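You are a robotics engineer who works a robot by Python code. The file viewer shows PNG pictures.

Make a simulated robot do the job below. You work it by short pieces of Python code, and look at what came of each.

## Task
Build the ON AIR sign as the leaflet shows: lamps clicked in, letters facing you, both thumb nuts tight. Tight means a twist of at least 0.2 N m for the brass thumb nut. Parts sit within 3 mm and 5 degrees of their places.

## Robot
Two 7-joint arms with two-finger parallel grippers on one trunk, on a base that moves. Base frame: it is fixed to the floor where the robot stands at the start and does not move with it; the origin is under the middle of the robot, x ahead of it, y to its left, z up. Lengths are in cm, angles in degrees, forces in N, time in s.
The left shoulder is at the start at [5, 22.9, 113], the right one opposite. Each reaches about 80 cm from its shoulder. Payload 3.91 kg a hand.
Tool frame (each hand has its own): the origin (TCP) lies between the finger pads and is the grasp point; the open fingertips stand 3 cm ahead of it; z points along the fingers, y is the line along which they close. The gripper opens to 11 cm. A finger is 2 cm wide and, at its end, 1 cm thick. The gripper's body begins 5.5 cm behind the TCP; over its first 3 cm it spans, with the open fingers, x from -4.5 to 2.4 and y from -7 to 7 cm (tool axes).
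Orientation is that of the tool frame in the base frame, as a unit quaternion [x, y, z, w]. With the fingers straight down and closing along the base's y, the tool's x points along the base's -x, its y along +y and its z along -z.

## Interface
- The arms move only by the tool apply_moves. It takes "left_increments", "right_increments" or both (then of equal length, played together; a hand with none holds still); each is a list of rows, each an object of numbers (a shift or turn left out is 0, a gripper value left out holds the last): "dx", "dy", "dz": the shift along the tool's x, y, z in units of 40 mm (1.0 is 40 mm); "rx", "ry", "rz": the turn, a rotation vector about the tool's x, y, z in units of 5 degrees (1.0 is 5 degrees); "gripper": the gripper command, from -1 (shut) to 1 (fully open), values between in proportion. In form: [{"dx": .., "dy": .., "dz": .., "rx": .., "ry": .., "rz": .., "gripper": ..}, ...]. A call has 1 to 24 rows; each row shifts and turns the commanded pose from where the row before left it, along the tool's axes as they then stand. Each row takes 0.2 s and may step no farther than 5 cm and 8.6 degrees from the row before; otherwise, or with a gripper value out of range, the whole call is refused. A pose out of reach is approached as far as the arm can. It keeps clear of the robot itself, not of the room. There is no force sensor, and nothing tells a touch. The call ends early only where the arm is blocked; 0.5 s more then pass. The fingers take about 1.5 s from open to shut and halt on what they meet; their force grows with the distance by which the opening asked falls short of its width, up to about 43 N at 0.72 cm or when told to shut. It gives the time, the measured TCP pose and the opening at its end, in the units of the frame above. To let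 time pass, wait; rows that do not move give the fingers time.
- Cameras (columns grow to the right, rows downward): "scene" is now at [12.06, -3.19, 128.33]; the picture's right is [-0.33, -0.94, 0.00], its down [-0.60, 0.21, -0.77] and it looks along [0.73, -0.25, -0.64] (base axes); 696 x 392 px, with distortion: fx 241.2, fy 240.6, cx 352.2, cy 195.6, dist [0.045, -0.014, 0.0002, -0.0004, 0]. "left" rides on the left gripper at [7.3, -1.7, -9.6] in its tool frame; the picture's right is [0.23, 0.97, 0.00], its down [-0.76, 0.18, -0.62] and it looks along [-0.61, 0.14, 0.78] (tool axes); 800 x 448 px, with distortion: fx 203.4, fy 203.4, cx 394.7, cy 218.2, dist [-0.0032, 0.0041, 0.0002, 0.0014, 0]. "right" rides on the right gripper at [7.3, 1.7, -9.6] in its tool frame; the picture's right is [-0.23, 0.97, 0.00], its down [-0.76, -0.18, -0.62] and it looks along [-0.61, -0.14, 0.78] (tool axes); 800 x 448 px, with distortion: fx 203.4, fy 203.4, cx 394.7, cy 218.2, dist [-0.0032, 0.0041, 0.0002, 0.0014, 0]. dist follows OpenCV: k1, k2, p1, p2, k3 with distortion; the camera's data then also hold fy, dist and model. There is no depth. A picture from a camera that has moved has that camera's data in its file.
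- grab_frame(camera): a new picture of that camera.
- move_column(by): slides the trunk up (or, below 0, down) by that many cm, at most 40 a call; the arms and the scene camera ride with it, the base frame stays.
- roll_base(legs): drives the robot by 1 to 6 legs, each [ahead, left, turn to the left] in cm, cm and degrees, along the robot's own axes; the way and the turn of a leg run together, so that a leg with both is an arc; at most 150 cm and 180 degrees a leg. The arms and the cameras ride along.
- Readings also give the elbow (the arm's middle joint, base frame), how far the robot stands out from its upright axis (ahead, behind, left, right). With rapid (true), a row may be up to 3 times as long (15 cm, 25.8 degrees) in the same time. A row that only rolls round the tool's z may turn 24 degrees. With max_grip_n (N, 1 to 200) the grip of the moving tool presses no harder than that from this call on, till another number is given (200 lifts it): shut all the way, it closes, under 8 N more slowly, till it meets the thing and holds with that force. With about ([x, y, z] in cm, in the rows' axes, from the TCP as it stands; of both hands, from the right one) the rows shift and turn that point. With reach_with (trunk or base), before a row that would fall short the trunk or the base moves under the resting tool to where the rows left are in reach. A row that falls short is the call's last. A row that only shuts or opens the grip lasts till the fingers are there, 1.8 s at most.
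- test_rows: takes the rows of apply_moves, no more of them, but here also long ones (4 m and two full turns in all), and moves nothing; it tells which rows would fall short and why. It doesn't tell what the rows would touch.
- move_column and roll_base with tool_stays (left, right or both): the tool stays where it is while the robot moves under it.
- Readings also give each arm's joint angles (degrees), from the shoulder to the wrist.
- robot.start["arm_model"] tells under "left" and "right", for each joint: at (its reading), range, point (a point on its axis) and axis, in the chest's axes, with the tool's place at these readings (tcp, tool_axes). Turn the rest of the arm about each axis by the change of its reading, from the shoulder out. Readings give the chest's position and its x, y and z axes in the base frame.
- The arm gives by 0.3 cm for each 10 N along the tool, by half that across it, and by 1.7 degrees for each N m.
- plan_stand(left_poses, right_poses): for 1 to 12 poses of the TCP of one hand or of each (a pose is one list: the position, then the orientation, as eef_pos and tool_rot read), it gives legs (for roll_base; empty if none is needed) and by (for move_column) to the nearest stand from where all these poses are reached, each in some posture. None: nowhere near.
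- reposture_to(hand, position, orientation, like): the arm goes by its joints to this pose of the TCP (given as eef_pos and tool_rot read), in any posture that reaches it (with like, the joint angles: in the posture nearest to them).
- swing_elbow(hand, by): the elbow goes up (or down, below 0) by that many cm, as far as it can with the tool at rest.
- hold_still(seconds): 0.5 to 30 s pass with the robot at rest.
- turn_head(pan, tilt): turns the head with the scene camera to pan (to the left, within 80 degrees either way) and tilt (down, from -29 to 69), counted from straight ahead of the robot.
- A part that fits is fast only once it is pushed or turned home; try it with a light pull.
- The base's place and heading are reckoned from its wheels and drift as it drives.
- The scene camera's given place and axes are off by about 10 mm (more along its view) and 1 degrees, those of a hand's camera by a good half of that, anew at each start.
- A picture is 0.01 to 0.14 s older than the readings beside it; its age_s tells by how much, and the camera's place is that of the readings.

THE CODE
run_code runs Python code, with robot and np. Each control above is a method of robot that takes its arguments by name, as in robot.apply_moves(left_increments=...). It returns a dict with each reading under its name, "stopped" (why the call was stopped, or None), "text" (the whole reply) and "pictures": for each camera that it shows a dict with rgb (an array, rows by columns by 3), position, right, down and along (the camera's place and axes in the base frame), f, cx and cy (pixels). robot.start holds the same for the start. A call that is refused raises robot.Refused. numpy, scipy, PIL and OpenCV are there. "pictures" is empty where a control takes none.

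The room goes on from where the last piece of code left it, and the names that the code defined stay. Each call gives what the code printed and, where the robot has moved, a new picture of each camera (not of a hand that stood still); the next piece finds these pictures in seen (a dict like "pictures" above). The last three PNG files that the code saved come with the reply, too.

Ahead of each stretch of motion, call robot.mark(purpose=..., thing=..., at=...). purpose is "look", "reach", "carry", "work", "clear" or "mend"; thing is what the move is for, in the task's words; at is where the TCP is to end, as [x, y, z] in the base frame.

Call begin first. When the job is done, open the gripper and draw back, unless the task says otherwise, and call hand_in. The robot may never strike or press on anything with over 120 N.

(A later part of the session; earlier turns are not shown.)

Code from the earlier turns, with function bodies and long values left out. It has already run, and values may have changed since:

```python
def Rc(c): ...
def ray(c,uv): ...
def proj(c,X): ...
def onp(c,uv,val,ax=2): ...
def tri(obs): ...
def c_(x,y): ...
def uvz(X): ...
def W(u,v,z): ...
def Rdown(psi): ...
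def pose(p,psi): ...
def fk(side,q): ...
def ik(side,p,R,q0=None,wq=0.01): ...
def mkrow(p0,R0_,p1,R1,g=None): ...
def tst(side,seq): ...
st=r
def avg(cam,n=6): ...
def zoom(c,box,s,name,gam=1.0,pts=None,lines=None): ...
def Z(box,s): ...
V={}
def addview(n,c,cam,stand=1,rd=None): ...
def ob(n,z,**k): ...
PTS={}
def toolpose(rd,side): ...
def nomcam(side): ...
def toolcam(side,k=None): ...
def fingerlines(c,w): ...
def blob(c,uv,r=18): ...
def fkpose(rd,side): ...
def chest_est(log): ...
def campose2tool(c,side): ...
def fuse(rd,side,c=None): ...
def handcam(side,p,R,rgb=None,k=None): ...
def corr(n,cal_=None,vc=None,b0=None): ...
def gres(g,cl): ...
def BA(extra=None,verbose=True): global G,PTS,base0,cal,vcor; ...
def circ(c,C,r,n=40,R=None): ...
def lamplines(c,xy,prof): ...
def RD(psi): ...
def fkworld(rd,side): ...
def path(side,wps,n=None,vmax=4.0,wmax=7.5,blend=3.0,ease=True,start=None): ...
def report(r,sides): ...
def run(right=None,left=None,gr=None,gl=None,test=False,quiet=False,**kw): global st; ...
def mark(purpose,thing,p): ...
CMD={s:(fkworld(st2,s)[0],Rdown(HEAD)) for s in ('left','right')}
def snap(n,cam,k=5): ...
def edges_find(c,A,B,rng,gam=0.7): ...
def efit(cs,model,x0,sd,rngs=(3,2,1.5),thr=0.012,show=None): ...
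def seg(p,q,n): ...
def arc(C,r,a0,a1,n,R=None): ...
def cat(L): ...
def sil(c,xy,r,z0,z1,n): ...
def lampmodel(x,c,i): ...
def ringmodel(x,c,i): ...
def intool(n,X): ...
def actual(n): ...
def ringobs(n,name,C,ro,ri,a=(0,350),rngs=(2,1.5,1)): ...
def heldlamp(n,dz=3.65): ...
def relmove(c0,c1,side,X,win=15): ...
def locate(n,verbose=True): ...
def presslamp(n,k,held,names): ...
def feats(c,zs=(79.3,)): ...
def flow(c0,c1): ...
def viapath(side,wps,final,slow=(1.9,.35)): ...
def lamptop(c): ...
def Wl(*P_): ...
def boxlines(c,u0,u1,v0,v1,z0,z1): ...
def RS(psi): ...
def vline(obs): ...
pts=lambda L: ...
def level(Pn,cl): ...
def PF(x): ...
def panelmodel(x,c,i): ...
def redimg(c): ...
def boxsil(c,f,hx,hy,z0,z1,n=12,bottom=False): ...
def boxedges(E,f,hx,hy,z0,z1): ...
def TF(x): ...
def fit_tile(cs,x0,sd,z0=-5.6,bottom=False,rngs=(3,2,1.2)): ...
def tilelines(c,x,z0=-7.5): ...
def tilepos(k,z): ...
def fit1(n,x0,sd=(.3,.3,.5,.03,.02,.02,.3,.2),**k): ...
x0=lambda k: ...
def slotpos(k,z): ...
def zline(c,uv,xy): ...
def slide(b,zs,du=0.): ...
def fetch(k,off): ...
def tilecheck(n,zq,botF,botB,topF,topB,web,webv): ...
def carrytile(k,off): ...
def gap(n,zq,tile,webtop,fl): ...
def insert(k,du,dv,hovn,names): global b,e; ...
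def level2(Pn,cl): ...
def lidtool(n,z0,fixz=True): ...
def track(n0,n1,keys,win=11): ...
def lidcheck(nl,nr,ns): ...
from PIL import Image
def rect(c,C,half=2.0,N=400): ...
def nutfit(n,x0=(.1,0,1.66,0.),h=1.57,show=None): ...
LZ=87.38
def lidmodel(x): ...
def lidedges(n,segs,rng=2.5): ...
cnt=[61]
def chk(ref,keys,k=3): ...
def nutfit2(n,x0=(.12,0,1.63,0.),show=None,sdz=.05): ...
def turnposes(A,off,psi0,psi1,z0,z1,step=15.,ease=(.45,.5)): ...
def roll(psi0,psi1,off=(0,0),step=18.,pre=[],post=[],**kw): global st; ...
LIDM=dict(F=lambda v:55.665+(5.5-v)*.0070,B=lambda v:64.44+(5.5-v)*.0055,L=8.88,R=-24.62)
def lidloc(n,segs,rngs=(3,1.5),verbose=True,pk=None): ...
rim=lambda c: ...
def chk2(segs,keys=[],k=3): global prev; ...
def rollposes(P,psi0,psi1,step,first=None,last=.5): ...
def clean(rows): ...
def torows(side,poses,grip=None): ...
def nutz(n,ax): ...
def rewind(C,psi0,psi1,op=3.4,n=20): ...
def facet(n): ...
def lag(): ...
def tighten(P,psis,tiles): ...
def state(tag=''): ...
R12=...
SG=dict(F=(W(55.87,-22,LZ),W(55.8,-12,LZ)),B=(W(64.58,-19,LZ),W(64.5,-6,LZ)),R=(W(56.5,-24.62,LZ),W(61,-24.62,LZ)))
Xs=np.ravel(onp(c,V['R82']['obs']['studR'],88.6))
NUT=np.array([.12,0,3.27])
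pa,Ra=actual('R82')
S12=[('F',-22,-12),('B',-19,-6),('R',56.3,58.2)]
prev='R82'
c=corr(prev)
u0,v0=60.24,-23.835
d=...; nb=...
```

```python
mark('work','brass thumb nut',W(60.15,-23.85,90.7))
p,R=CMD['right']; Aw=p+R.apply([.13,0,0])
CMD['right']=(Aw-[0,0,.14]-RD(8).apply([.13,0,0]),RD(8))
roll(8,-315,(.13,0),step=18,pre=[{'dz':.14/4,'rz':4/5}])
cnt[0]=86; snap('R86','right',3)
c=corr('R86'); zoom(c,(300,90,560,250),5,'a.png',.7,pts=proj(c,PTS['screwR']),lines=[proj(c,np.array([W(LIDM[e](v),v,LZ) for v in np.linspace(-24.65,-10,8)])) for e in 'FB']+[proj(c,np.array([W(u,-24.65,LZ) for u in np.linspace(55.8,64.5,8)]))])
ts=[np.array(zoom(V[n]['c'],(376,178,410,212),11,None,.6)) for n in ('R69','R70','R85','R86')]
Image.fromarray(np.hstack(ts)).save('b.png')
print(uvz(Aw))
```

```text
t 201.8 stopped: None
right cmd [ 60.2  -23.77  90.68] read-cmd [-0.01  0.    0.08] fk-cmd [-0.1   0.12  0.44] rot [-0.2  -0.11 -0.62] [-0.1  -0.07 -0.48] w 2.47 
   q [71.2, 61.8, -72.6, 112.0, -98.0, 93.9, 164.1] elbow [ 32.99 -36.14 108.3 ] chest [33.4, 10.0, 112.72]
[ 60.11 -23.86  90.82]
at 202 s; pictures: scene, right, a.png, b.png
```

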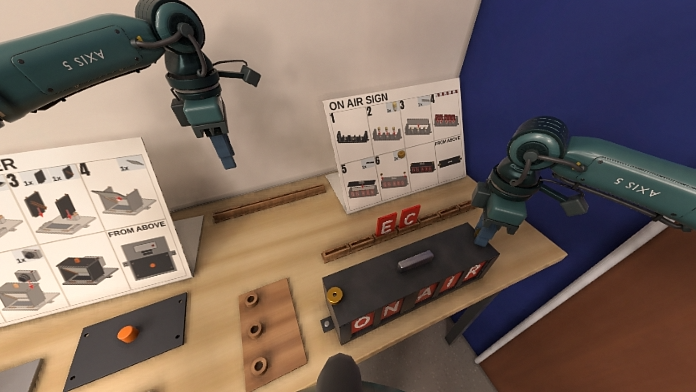

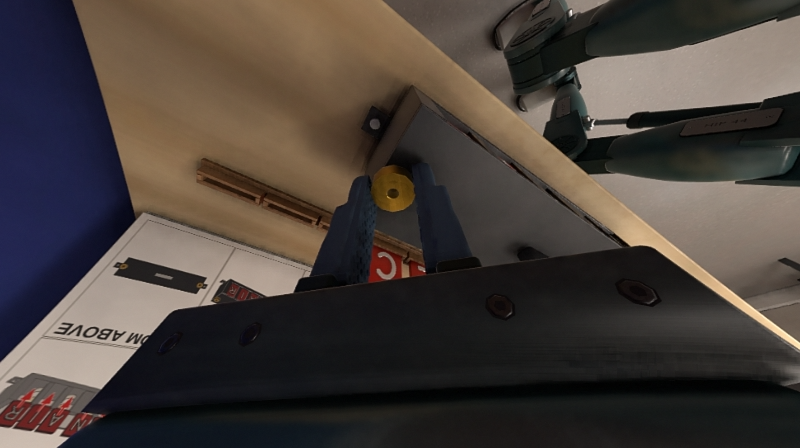

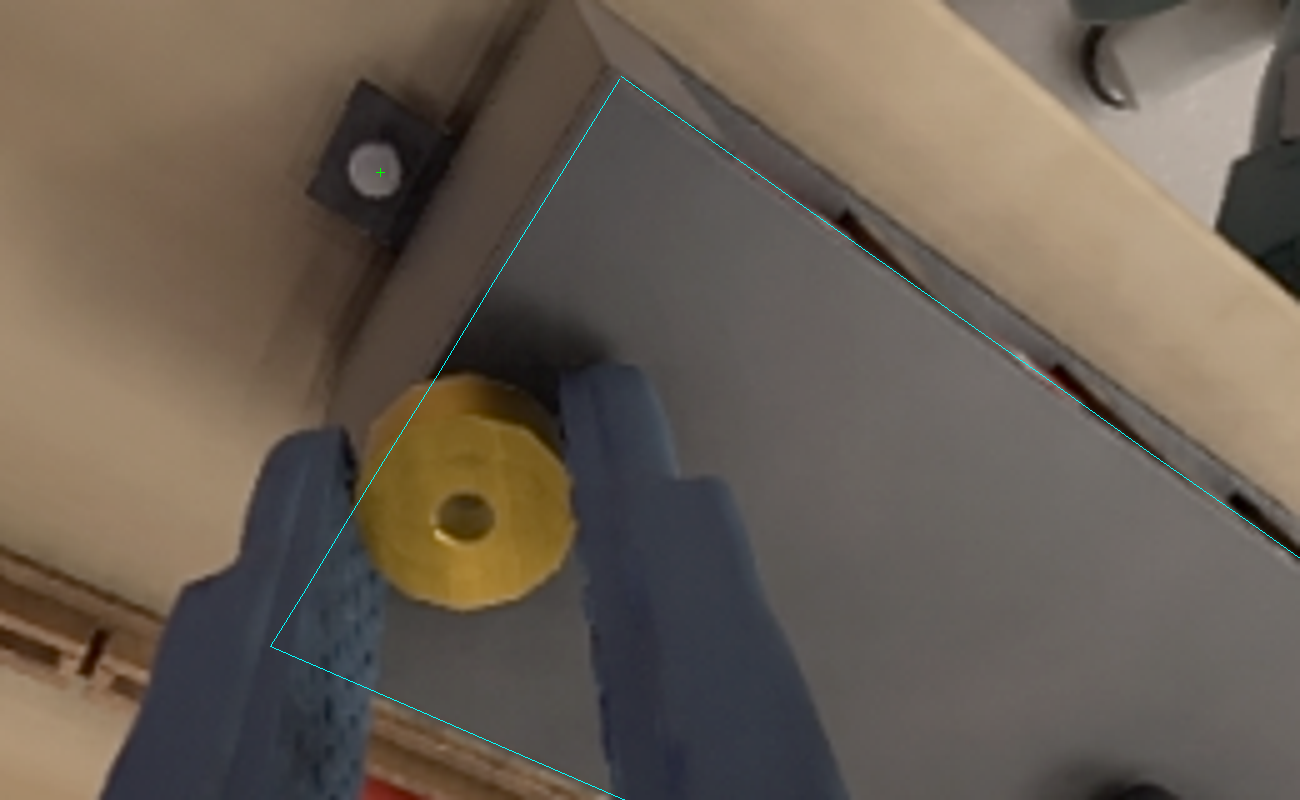

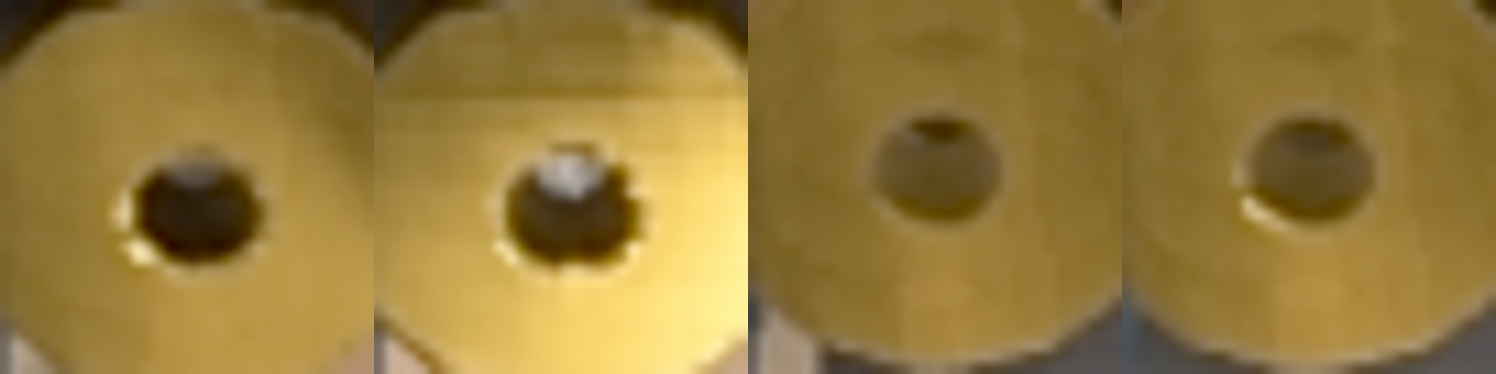

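```python
CU,CV=60.13,-23.84
rewind(W(CU,CV,90.85),-315,15)
snap('R87','right',3); print(nutfit('R87',(0.0,0,1.6,0),h=.9))
if not st['stopped']:
    run(right=rollposes(W(CU,CV,90.68),15,-315,20,first=6))
    snap('R88','right',3); print(nutfit('R88',(0.0,0,1.6,0),h=.9))
    ts=[np.array(zoom(V[n]['c'],(376,178,410,212),11,None,.6)) for n in ('R85','R86','R87','R88')]
    Image.fromarray(np.hstack(ts)).save('b.png')
```

```text
t 206.5 stopped: None
right cmd [ 60.13 -23.84  90.85] read-cmd [-0.14  0.17  0.  ] fk-cmd [-0.12  0.07 -0.11] rot [ 0.    0.   -0.25] [ 0.03  0.   -0.16] w 2.47 
   q [76.4, 62.7, -79.7, 111.9, -96.4, 90.6, -166.2] elbow [ 32.68 -36.47 109.88] chest [33.42, 10.06, 113.11]
(array([-0.02,  0.01,  1.64,  0.66,  0.99,  0.32]), 0.08)
t 210.6 stopped: None
right cmd [ 60.13 -23.84  90.68] read-cmd [-0.07  0.12  0.12] fk-cmd [-0.13  0.03  0.12] rot [-0.16  0.04 -0.51] [-0.15 -0.08 -0.52] w 2.45 
   q [71.5, 62.2, -73.6, 112.0, -98.1, 93.1, 163.9] elbow [ 33.13 -36.13 108.46] chest [33.35, 10.06, 113.01]
(array([-0.02,  0.  ,  1.66, -0.37,  0.99,  0.32]), 0.06)
at 211 s; pictures: scene, b.png
```

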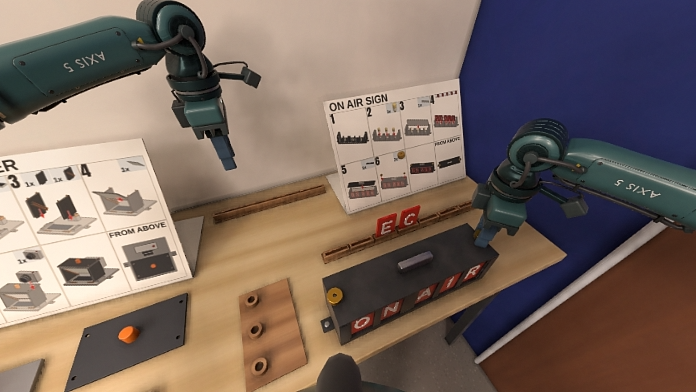

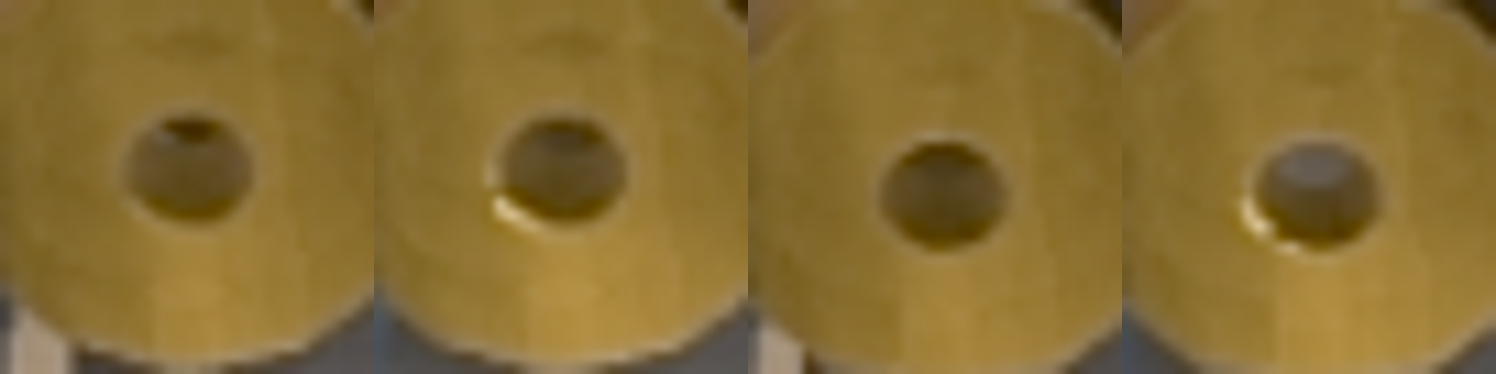

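```python
rewind(W(CU,CV,90.80),-315,15)
if not st['stopped']:
    run(right=rollposes(W(CU,CV,90.66),15,-315,20,first=6))
    tiles=[]; cnt[0]=88; state()
    ts=[np.array(zoom(V[n]['c'],(376,178,410,212),11,None,.6)) for n in ('R86','R88','R89','R76')]
    Image.fromarray(np.hstack(ts)).save('b.png')
```

```text
t 215.4 stopped: None
right cmd [ 60.13 -23.84  90.8 ] read-cmd [0.   0.14 0.02] fk-cmd [-0.11  0.07  0.32] rot [ 0.11  0.03 -0.25] [ 0.18 -0.01 -0.29] w 2.45 
   q [77.4, 62.8, -80.2, 111.9, -95.7, 90.7, -166.1] elbow [ 32.8  -36.44 109.71] chest [33.44, 10.05, 112.87]
t 219.4 stopped: None
right cmd [ 60.13 -23.84  90.66] read-cmd [0.04 0.12 0.1 ] fk-cmd [-0.09  0.06  0.16] rot [ 0.06 -0.1  -0.73] [ 0.03 -0.08 -0.65] w 2.46 
   q [70.4, 62.0, -72.2, 111.9, -98.3, 93.6, 163.9] elbow [ 32.67 -36.4  107.92] chest [33.48, 10.02, 112.89]
 R89 lag -0.69 w 2.46 facet [(-1.1, 0.08), (-0.2, 0.1), (-0.1, 0.08), (-0.0, 0.09), (2.6, 0.11)]
at 219 s; pictures: scene, a.png, b.png
```

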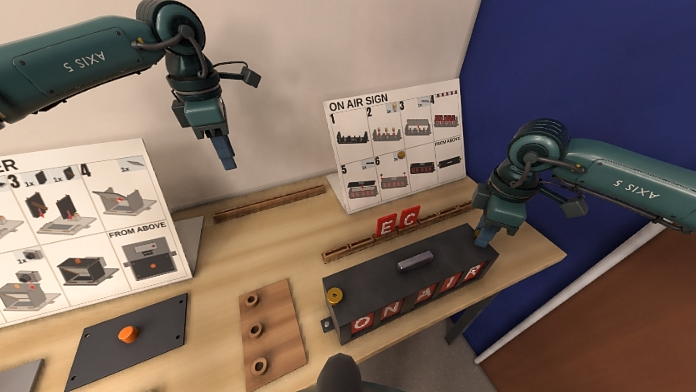

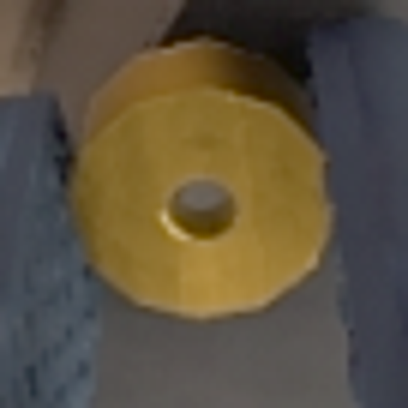

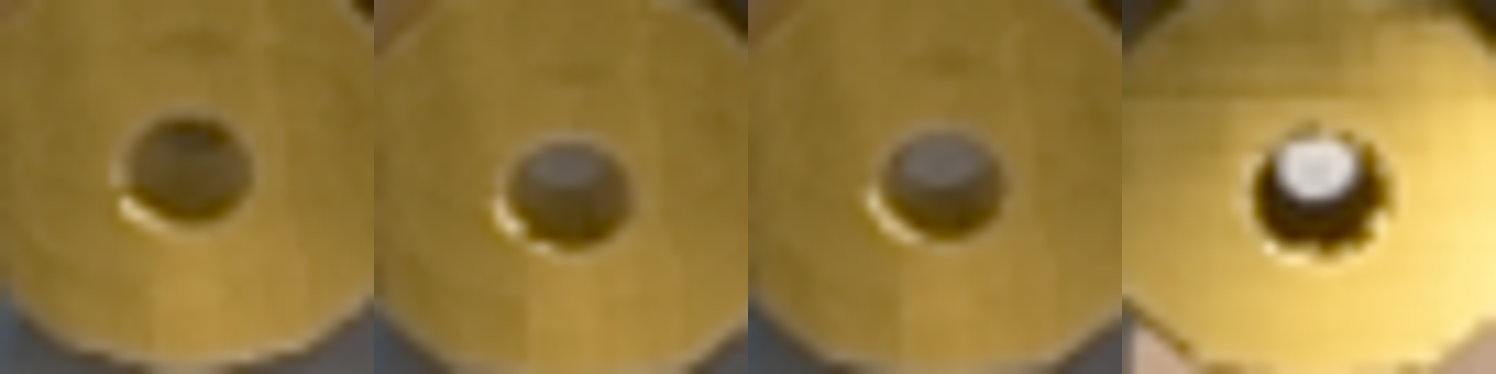

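```python
rewind(W(CU,CV,90.78),-315,15,n=38)
w0=st['right_width']; P=W(CU,CV,90.68); tiles=[]
psis=[15,-150,-195,-240,-285]
for a,b in zip(psis[:-1],psis[1:]):
    run(right=rollposes(P,a,b,16,first=6))
    n=state(str(b)); fa=np.median([f for f,m in facet(n)]); psi=b
    if st['stopped'] or st['right_width']>w0+.025 or abs(fa)>3: break
print(psi,fa,w0)
```

```text
t 224.0 stopped: None
right cmd [ 60.13 -23.84  90.78] read-cmd [-0.09  0.16  0.12] fk-cmd [-0.1   0.08  0.04] rot [ 0.22  0.06 -0.25] [ 0.11  0.07 -0.27] w 2.45 
   q [77.2, 62.7, -80.5, 111.8, -96.0, 90.4, -166.1] elbow [ 32.92 -36.22 109.9 ] chest [33.49, 10.06, 113.05]
t 226.8 stopped: None
right cmd [ 60.13 -23.84  90.68] read-cmd [-0.08  0.04  0.04] fk-cmd [-0.14  0.01  0.28] rot [0.11 0.04 0.05] [0.09 0.03 0.15] w 2.46 
   q [74.7, 62.6, -77.2, 111.9, -96.7, 91.8, -1.7] elbow [ 32.62 -36.39 108.97] chest [33.44, 10.0, 112.84]
-150 R90 lag 0.1 w 2.46 facet [(-11.3, 0.09), (-12.8, 0.19), (-9.1, 0.14), (13.8, 0.15), (-9.5, 0.17)]
-150 -9.5 2.45
at 227 s; pictures: scene, right, a.png
```

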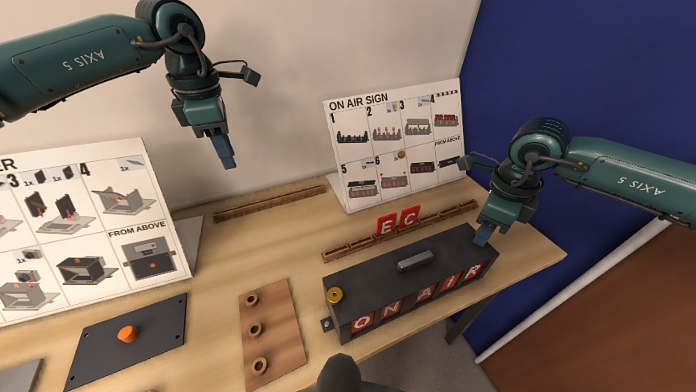

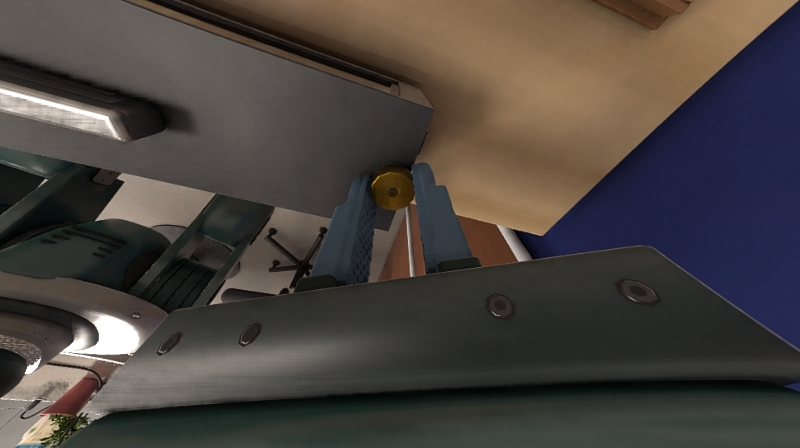

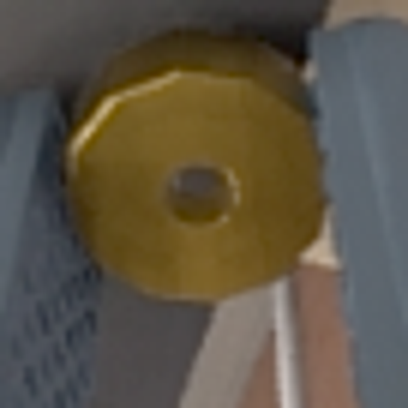

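```python
print(nutfit('R90',(0.12,-0.03,1.8,-11),h=.9,show='b.png'))
run(right=[(P,RD(a)) for a in (-155,-162,-168,-171)])
n=state()
print(nutfit(n,(0.03,0,1.8,-2),h=.9,show='c.png'))
```

```text
(array([ 0.13, -0.01,  1.78, -9.6 ,  0.93,  0.32]), 0.18)
t 227.9 stopped: None
right cmd [ 60.13 -23.84  90.68] read-cmd [-0.04  0.09  0.06] fk-cmd [-0.17  0.07  0.29] rot [-0.02  0.11  0.02] [0.06 0.21 0.01] w 2.42 
   q [73.9, 62.4, -76.2, 111.9, -96.9, 92.4, 19.5] elbow [ 33.02 -36.2  108.67] chest [33.45, 9.99, 112.85]
 R91 lag 0.01 w 2.42 facet [(-1.0, 0.09), (-0.6, 0.09), (0.1, 0.08), (1.0, 0.09), (-11.1, 0.12)]
(array([ 0.08, -0.01,  1.8 , -0.19,  1.  ,  0.33]), 0.07)
at 228 s; pictures: scene, right, b.png, a.png, c.png
```

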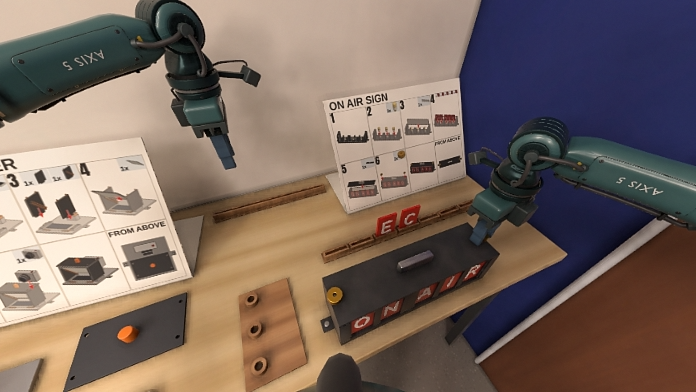

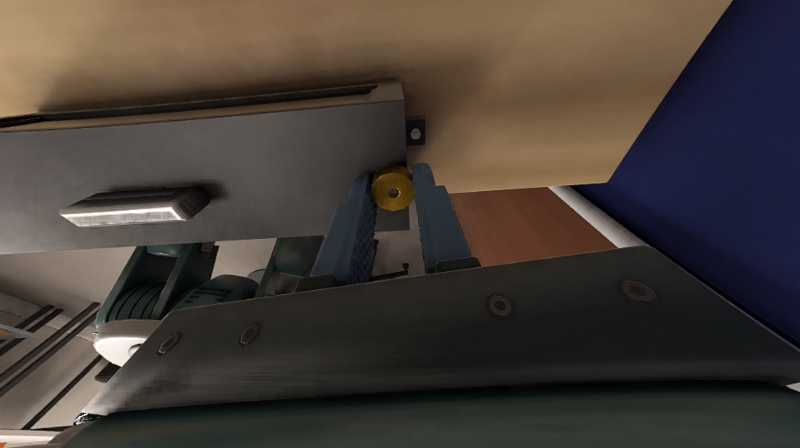

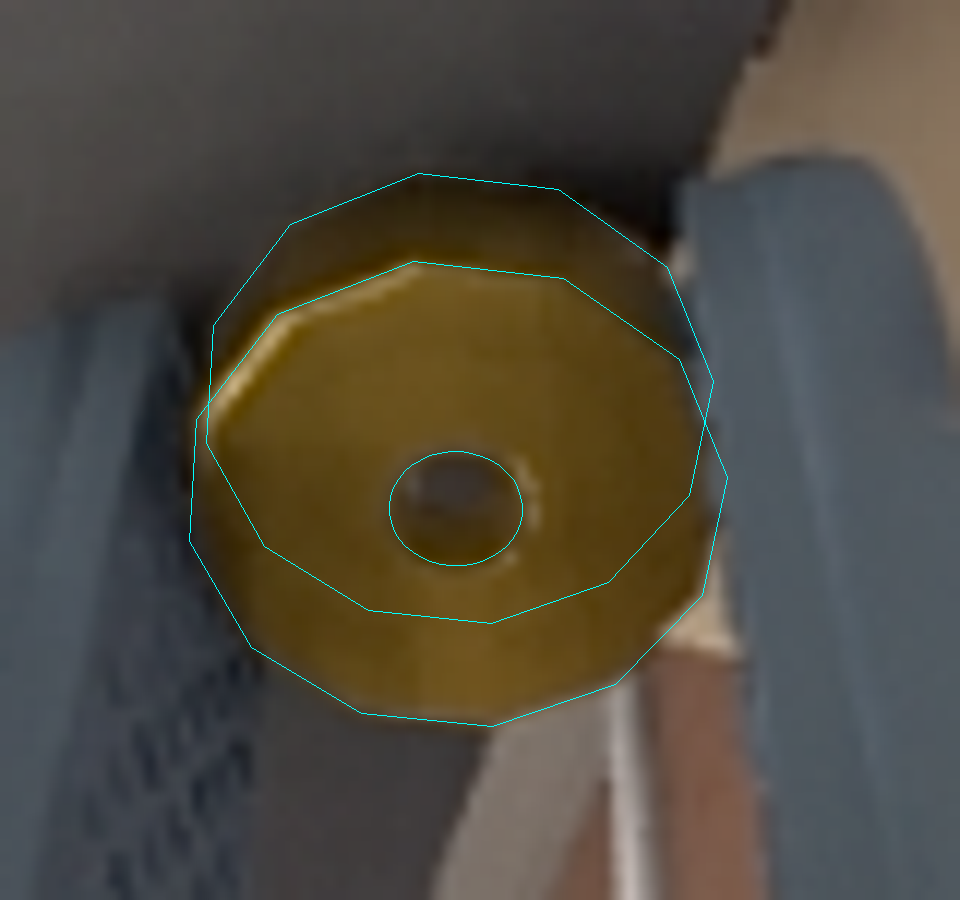

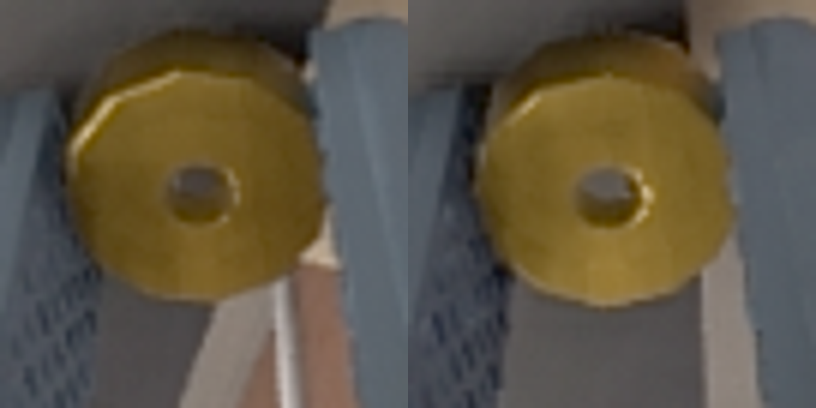

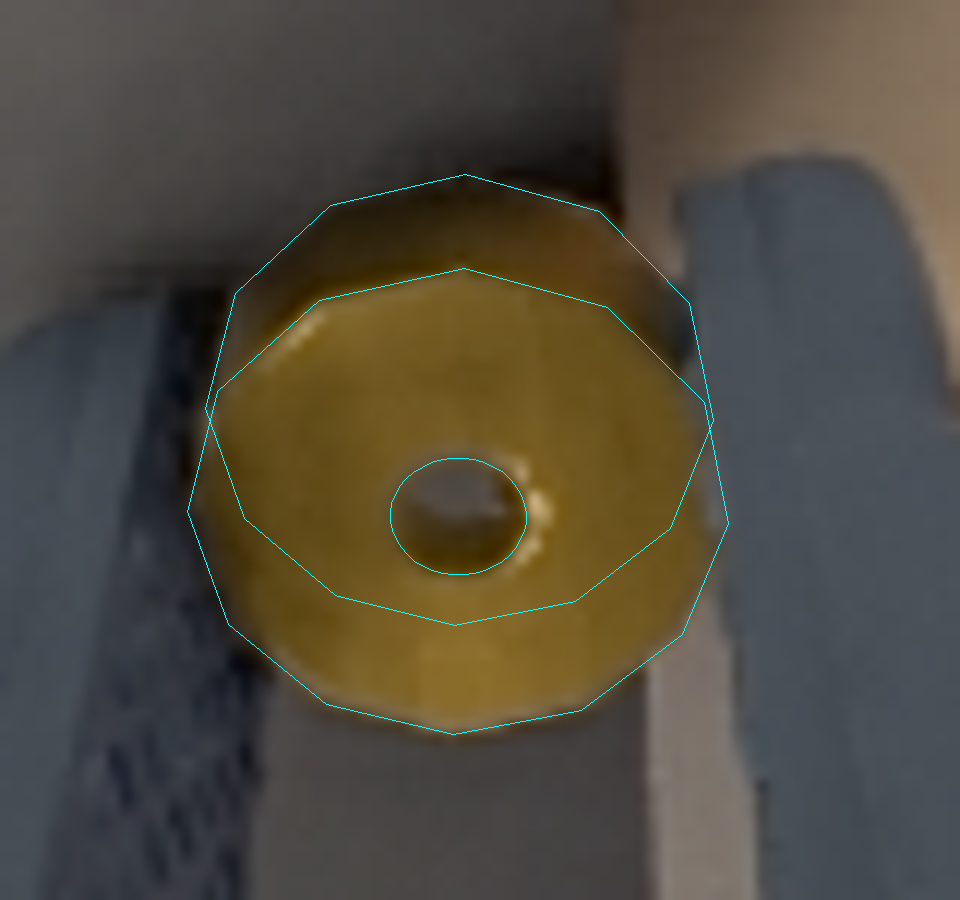

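```python
p,R=CMD['right']
end=(W(57,-33,103),RD(-150))
Rp=path('right',[(W(CU,CV,96.5),R),end],blend=3,start=(W(CU,CV,91.6),R),vmax=3.5)
ps=[(p,R),(W(CU,CV,91.6),R)]+Rp
t=robot.test_rows(right_increments=torows('right',ps))['text']; print(t)
mark('clear','brass thumb nut',end[0])
run(right=ps,gr=[4.0,4.0]+[7.0]*len(Rp))
snap('S20','scene',6); snap('R92','right',4)
zoom(V['S20']['c'],(300,190,520,355),7,'a.png',.8)
zoom(V['R91']['c'],(0,60,460,260),3.4,'b.png',.6)
zoom(V['R92']['c'],(0,0,800,300),2,'c.png',.7)
```

```text
every row is in reach
t 230.4 stopped: None
right cmd [ 57. -33. 103.] read-cmd [-0.01 -0.04  0.1 ] fk-cmd [-0.19  0.    0.03] rot [ 0.15 -0.06 -0.4 ] [ 0.26 -0.15 -0.36] w 7.02 
   q [85.5, 71.2, -68.0, 103.1, -87.1, 107.4, -17.5] elbow [ 28.3  -37.04 112.93] chest [33.46, 10.05, 113.09]
at 230 s; pictures: scene, right, a.png, b.png, c.png
```

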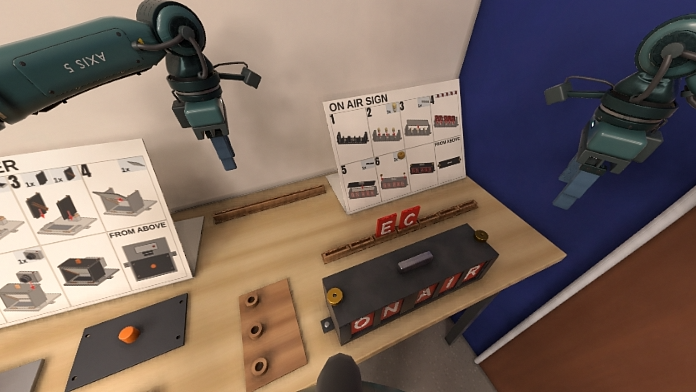

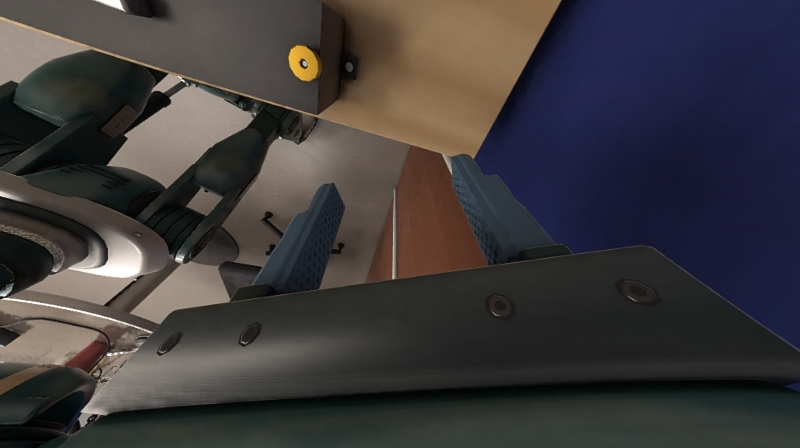

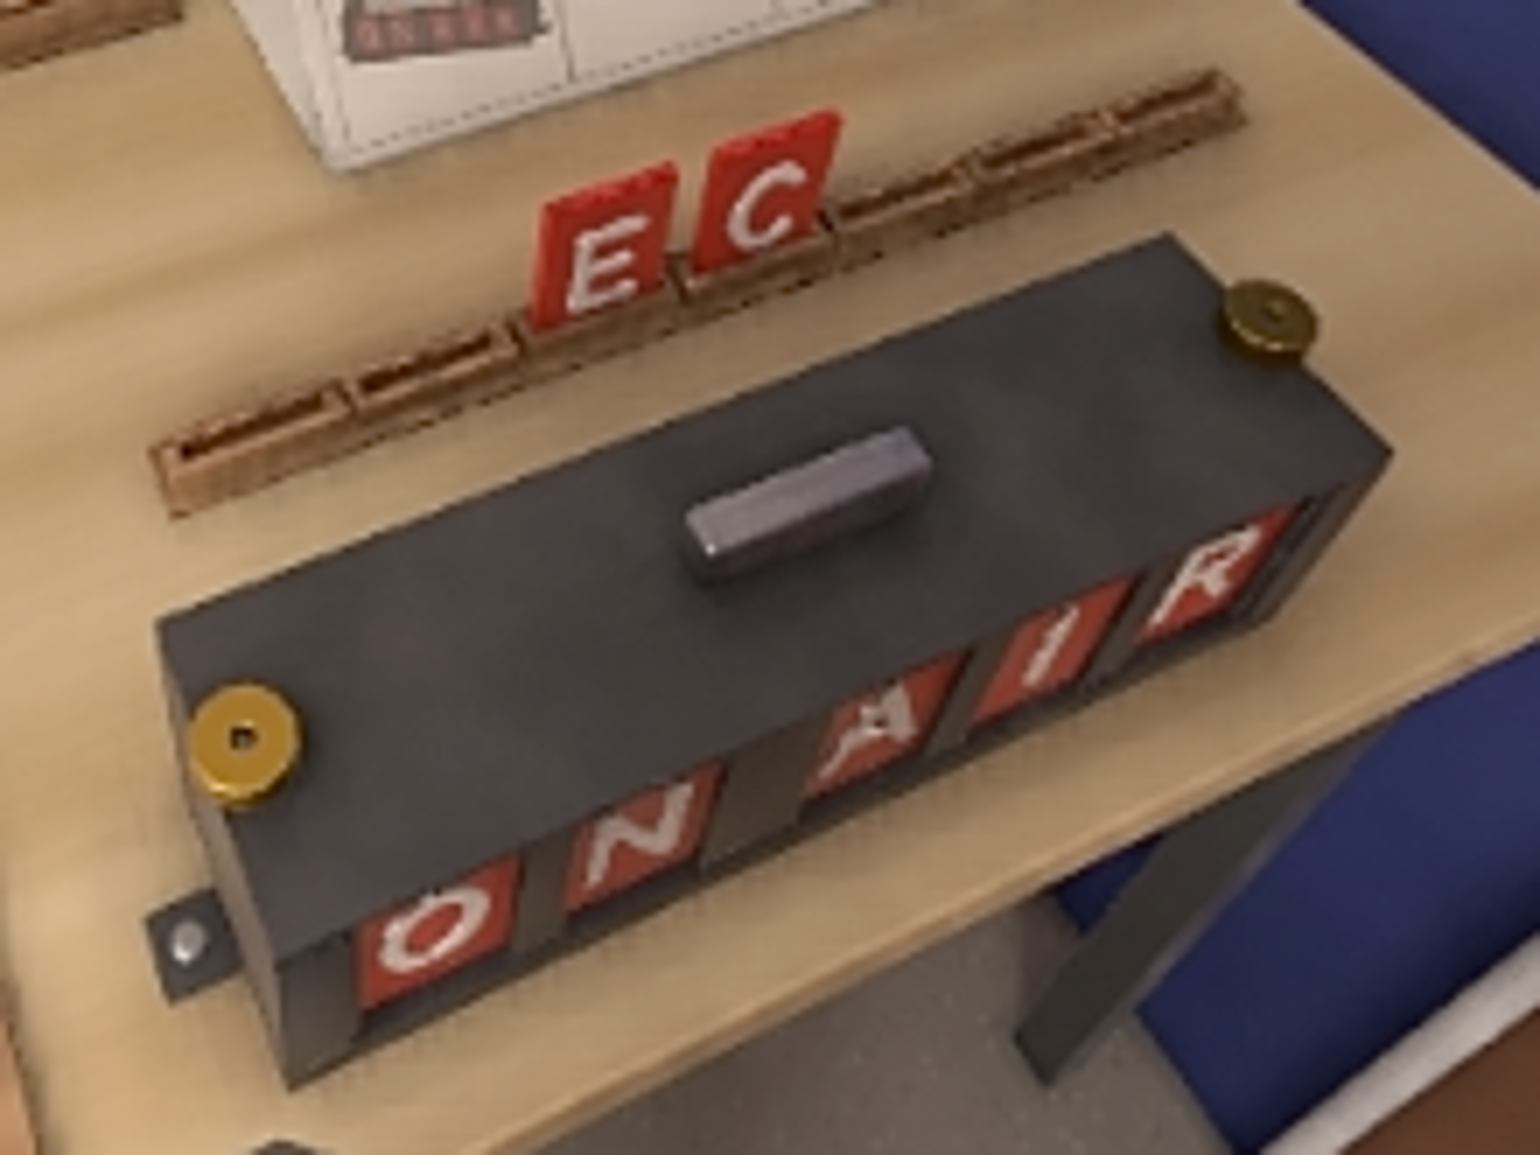

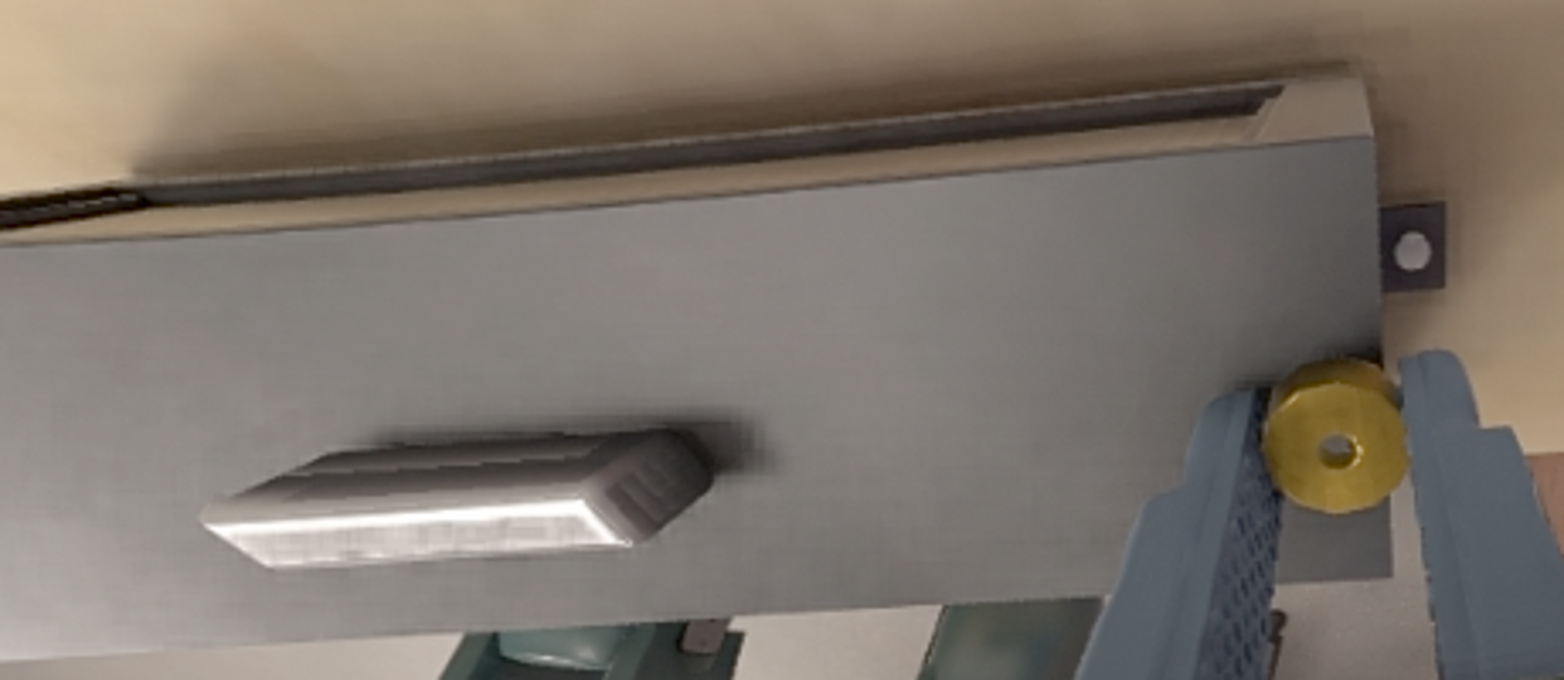

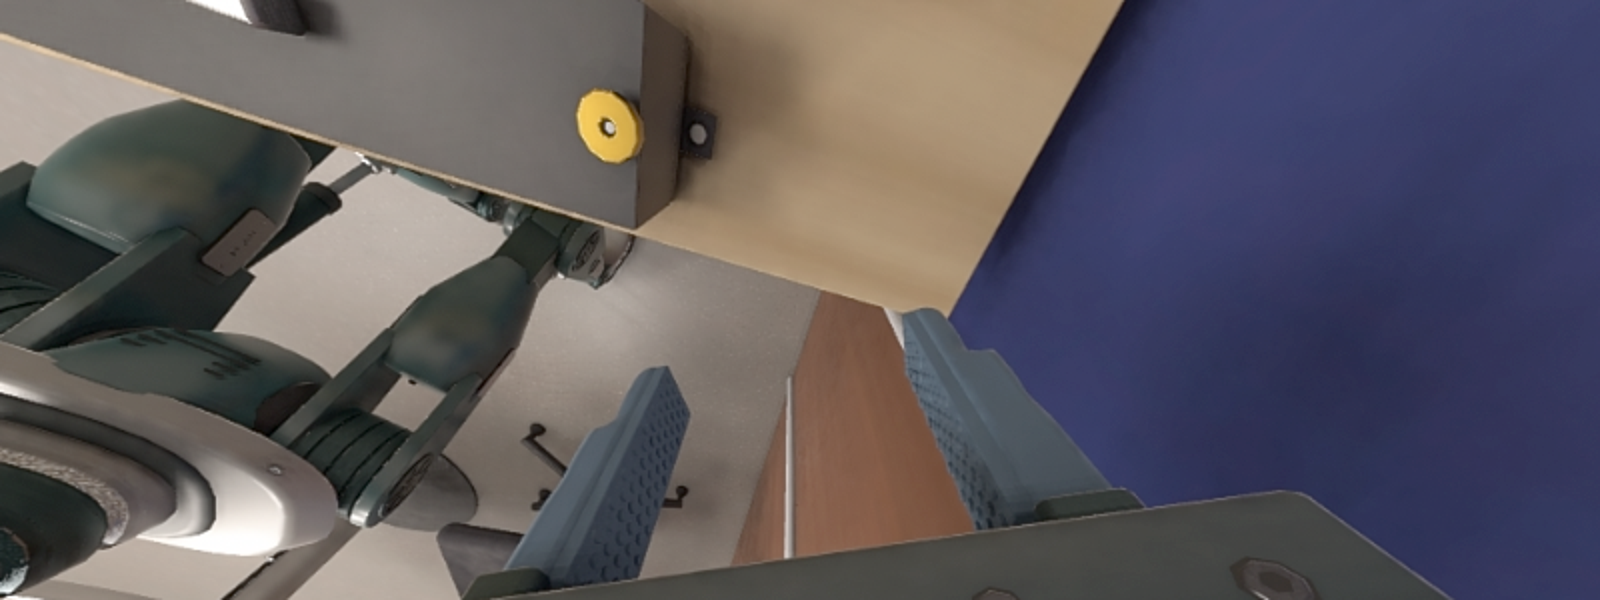

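```python
snap('L19','left',5)
def nutworld(n,ax,a0):
    c=corr(n)
    def model(x,c,i):
        vs=[W(x[0]+1.29*np.cos(np.radians(x[3]+15+30*k)),x[1]+1.29*np.sin(np.radians(x[3]+15+30*k)),x[2]) for k in range(13)]
        return cat([seg(vs[k]*.8+vs[k+1]*.2,vs[k]*.2+vs[k+1]*.8,4) for k in range(12)])
    x,inf=efit([c],model,[ax[0],ax[1],88.92,a0],[.04,.04,.3,15],rngs=(2.5,1.5,1))
    vs=np.array([W(x[0]+1.29*np.cos(np.radians(x[3]+15+30*k)),x[1]+1.29*np.sin(np.radians(x[3]+15+30*k)),x[2]) for k in range(13)])
    q=proj(c,vs); m=q.mean(0).astype(int)
    print(n,np.round(x,2),inf['mad']); return np.array(zoom(c,(m[0]-30,m[1]-30,m[0]+30,m[1]+30),8,None,.7,lines=[q]))
ts=[nutworld('R92',(60.14,-23.74),-20.8),nutworld('L19',(59.99,8.01),-12.3),nutworld('S20',(59.99,8.01),-12.3)]
Image.fromarray(np.hstack(ts)).save('a.png')
```

```text
R92 [ 60.12 -23.72  88.72 -21.05] 0.13
L19 [ 60.     8.09  89.03 -13.49] 0.19
S20 [ 59.45   8.09  89.78 -12.84] 0.08
at 230 s; pictures: a.png
```

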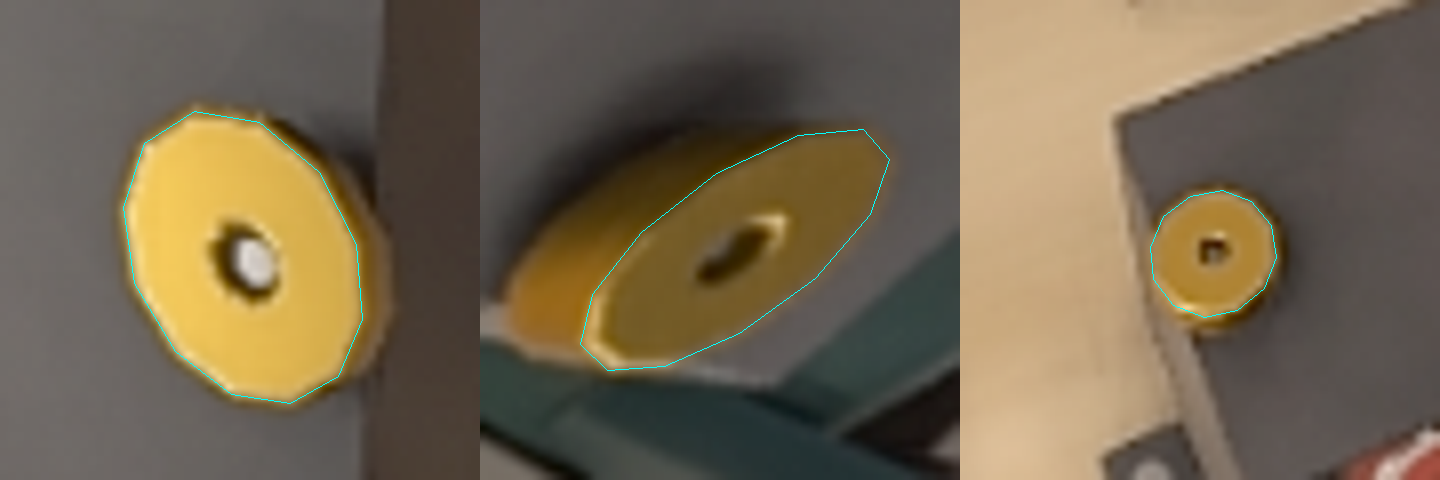

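Request:
hand_in()

```text
Handed in.
```

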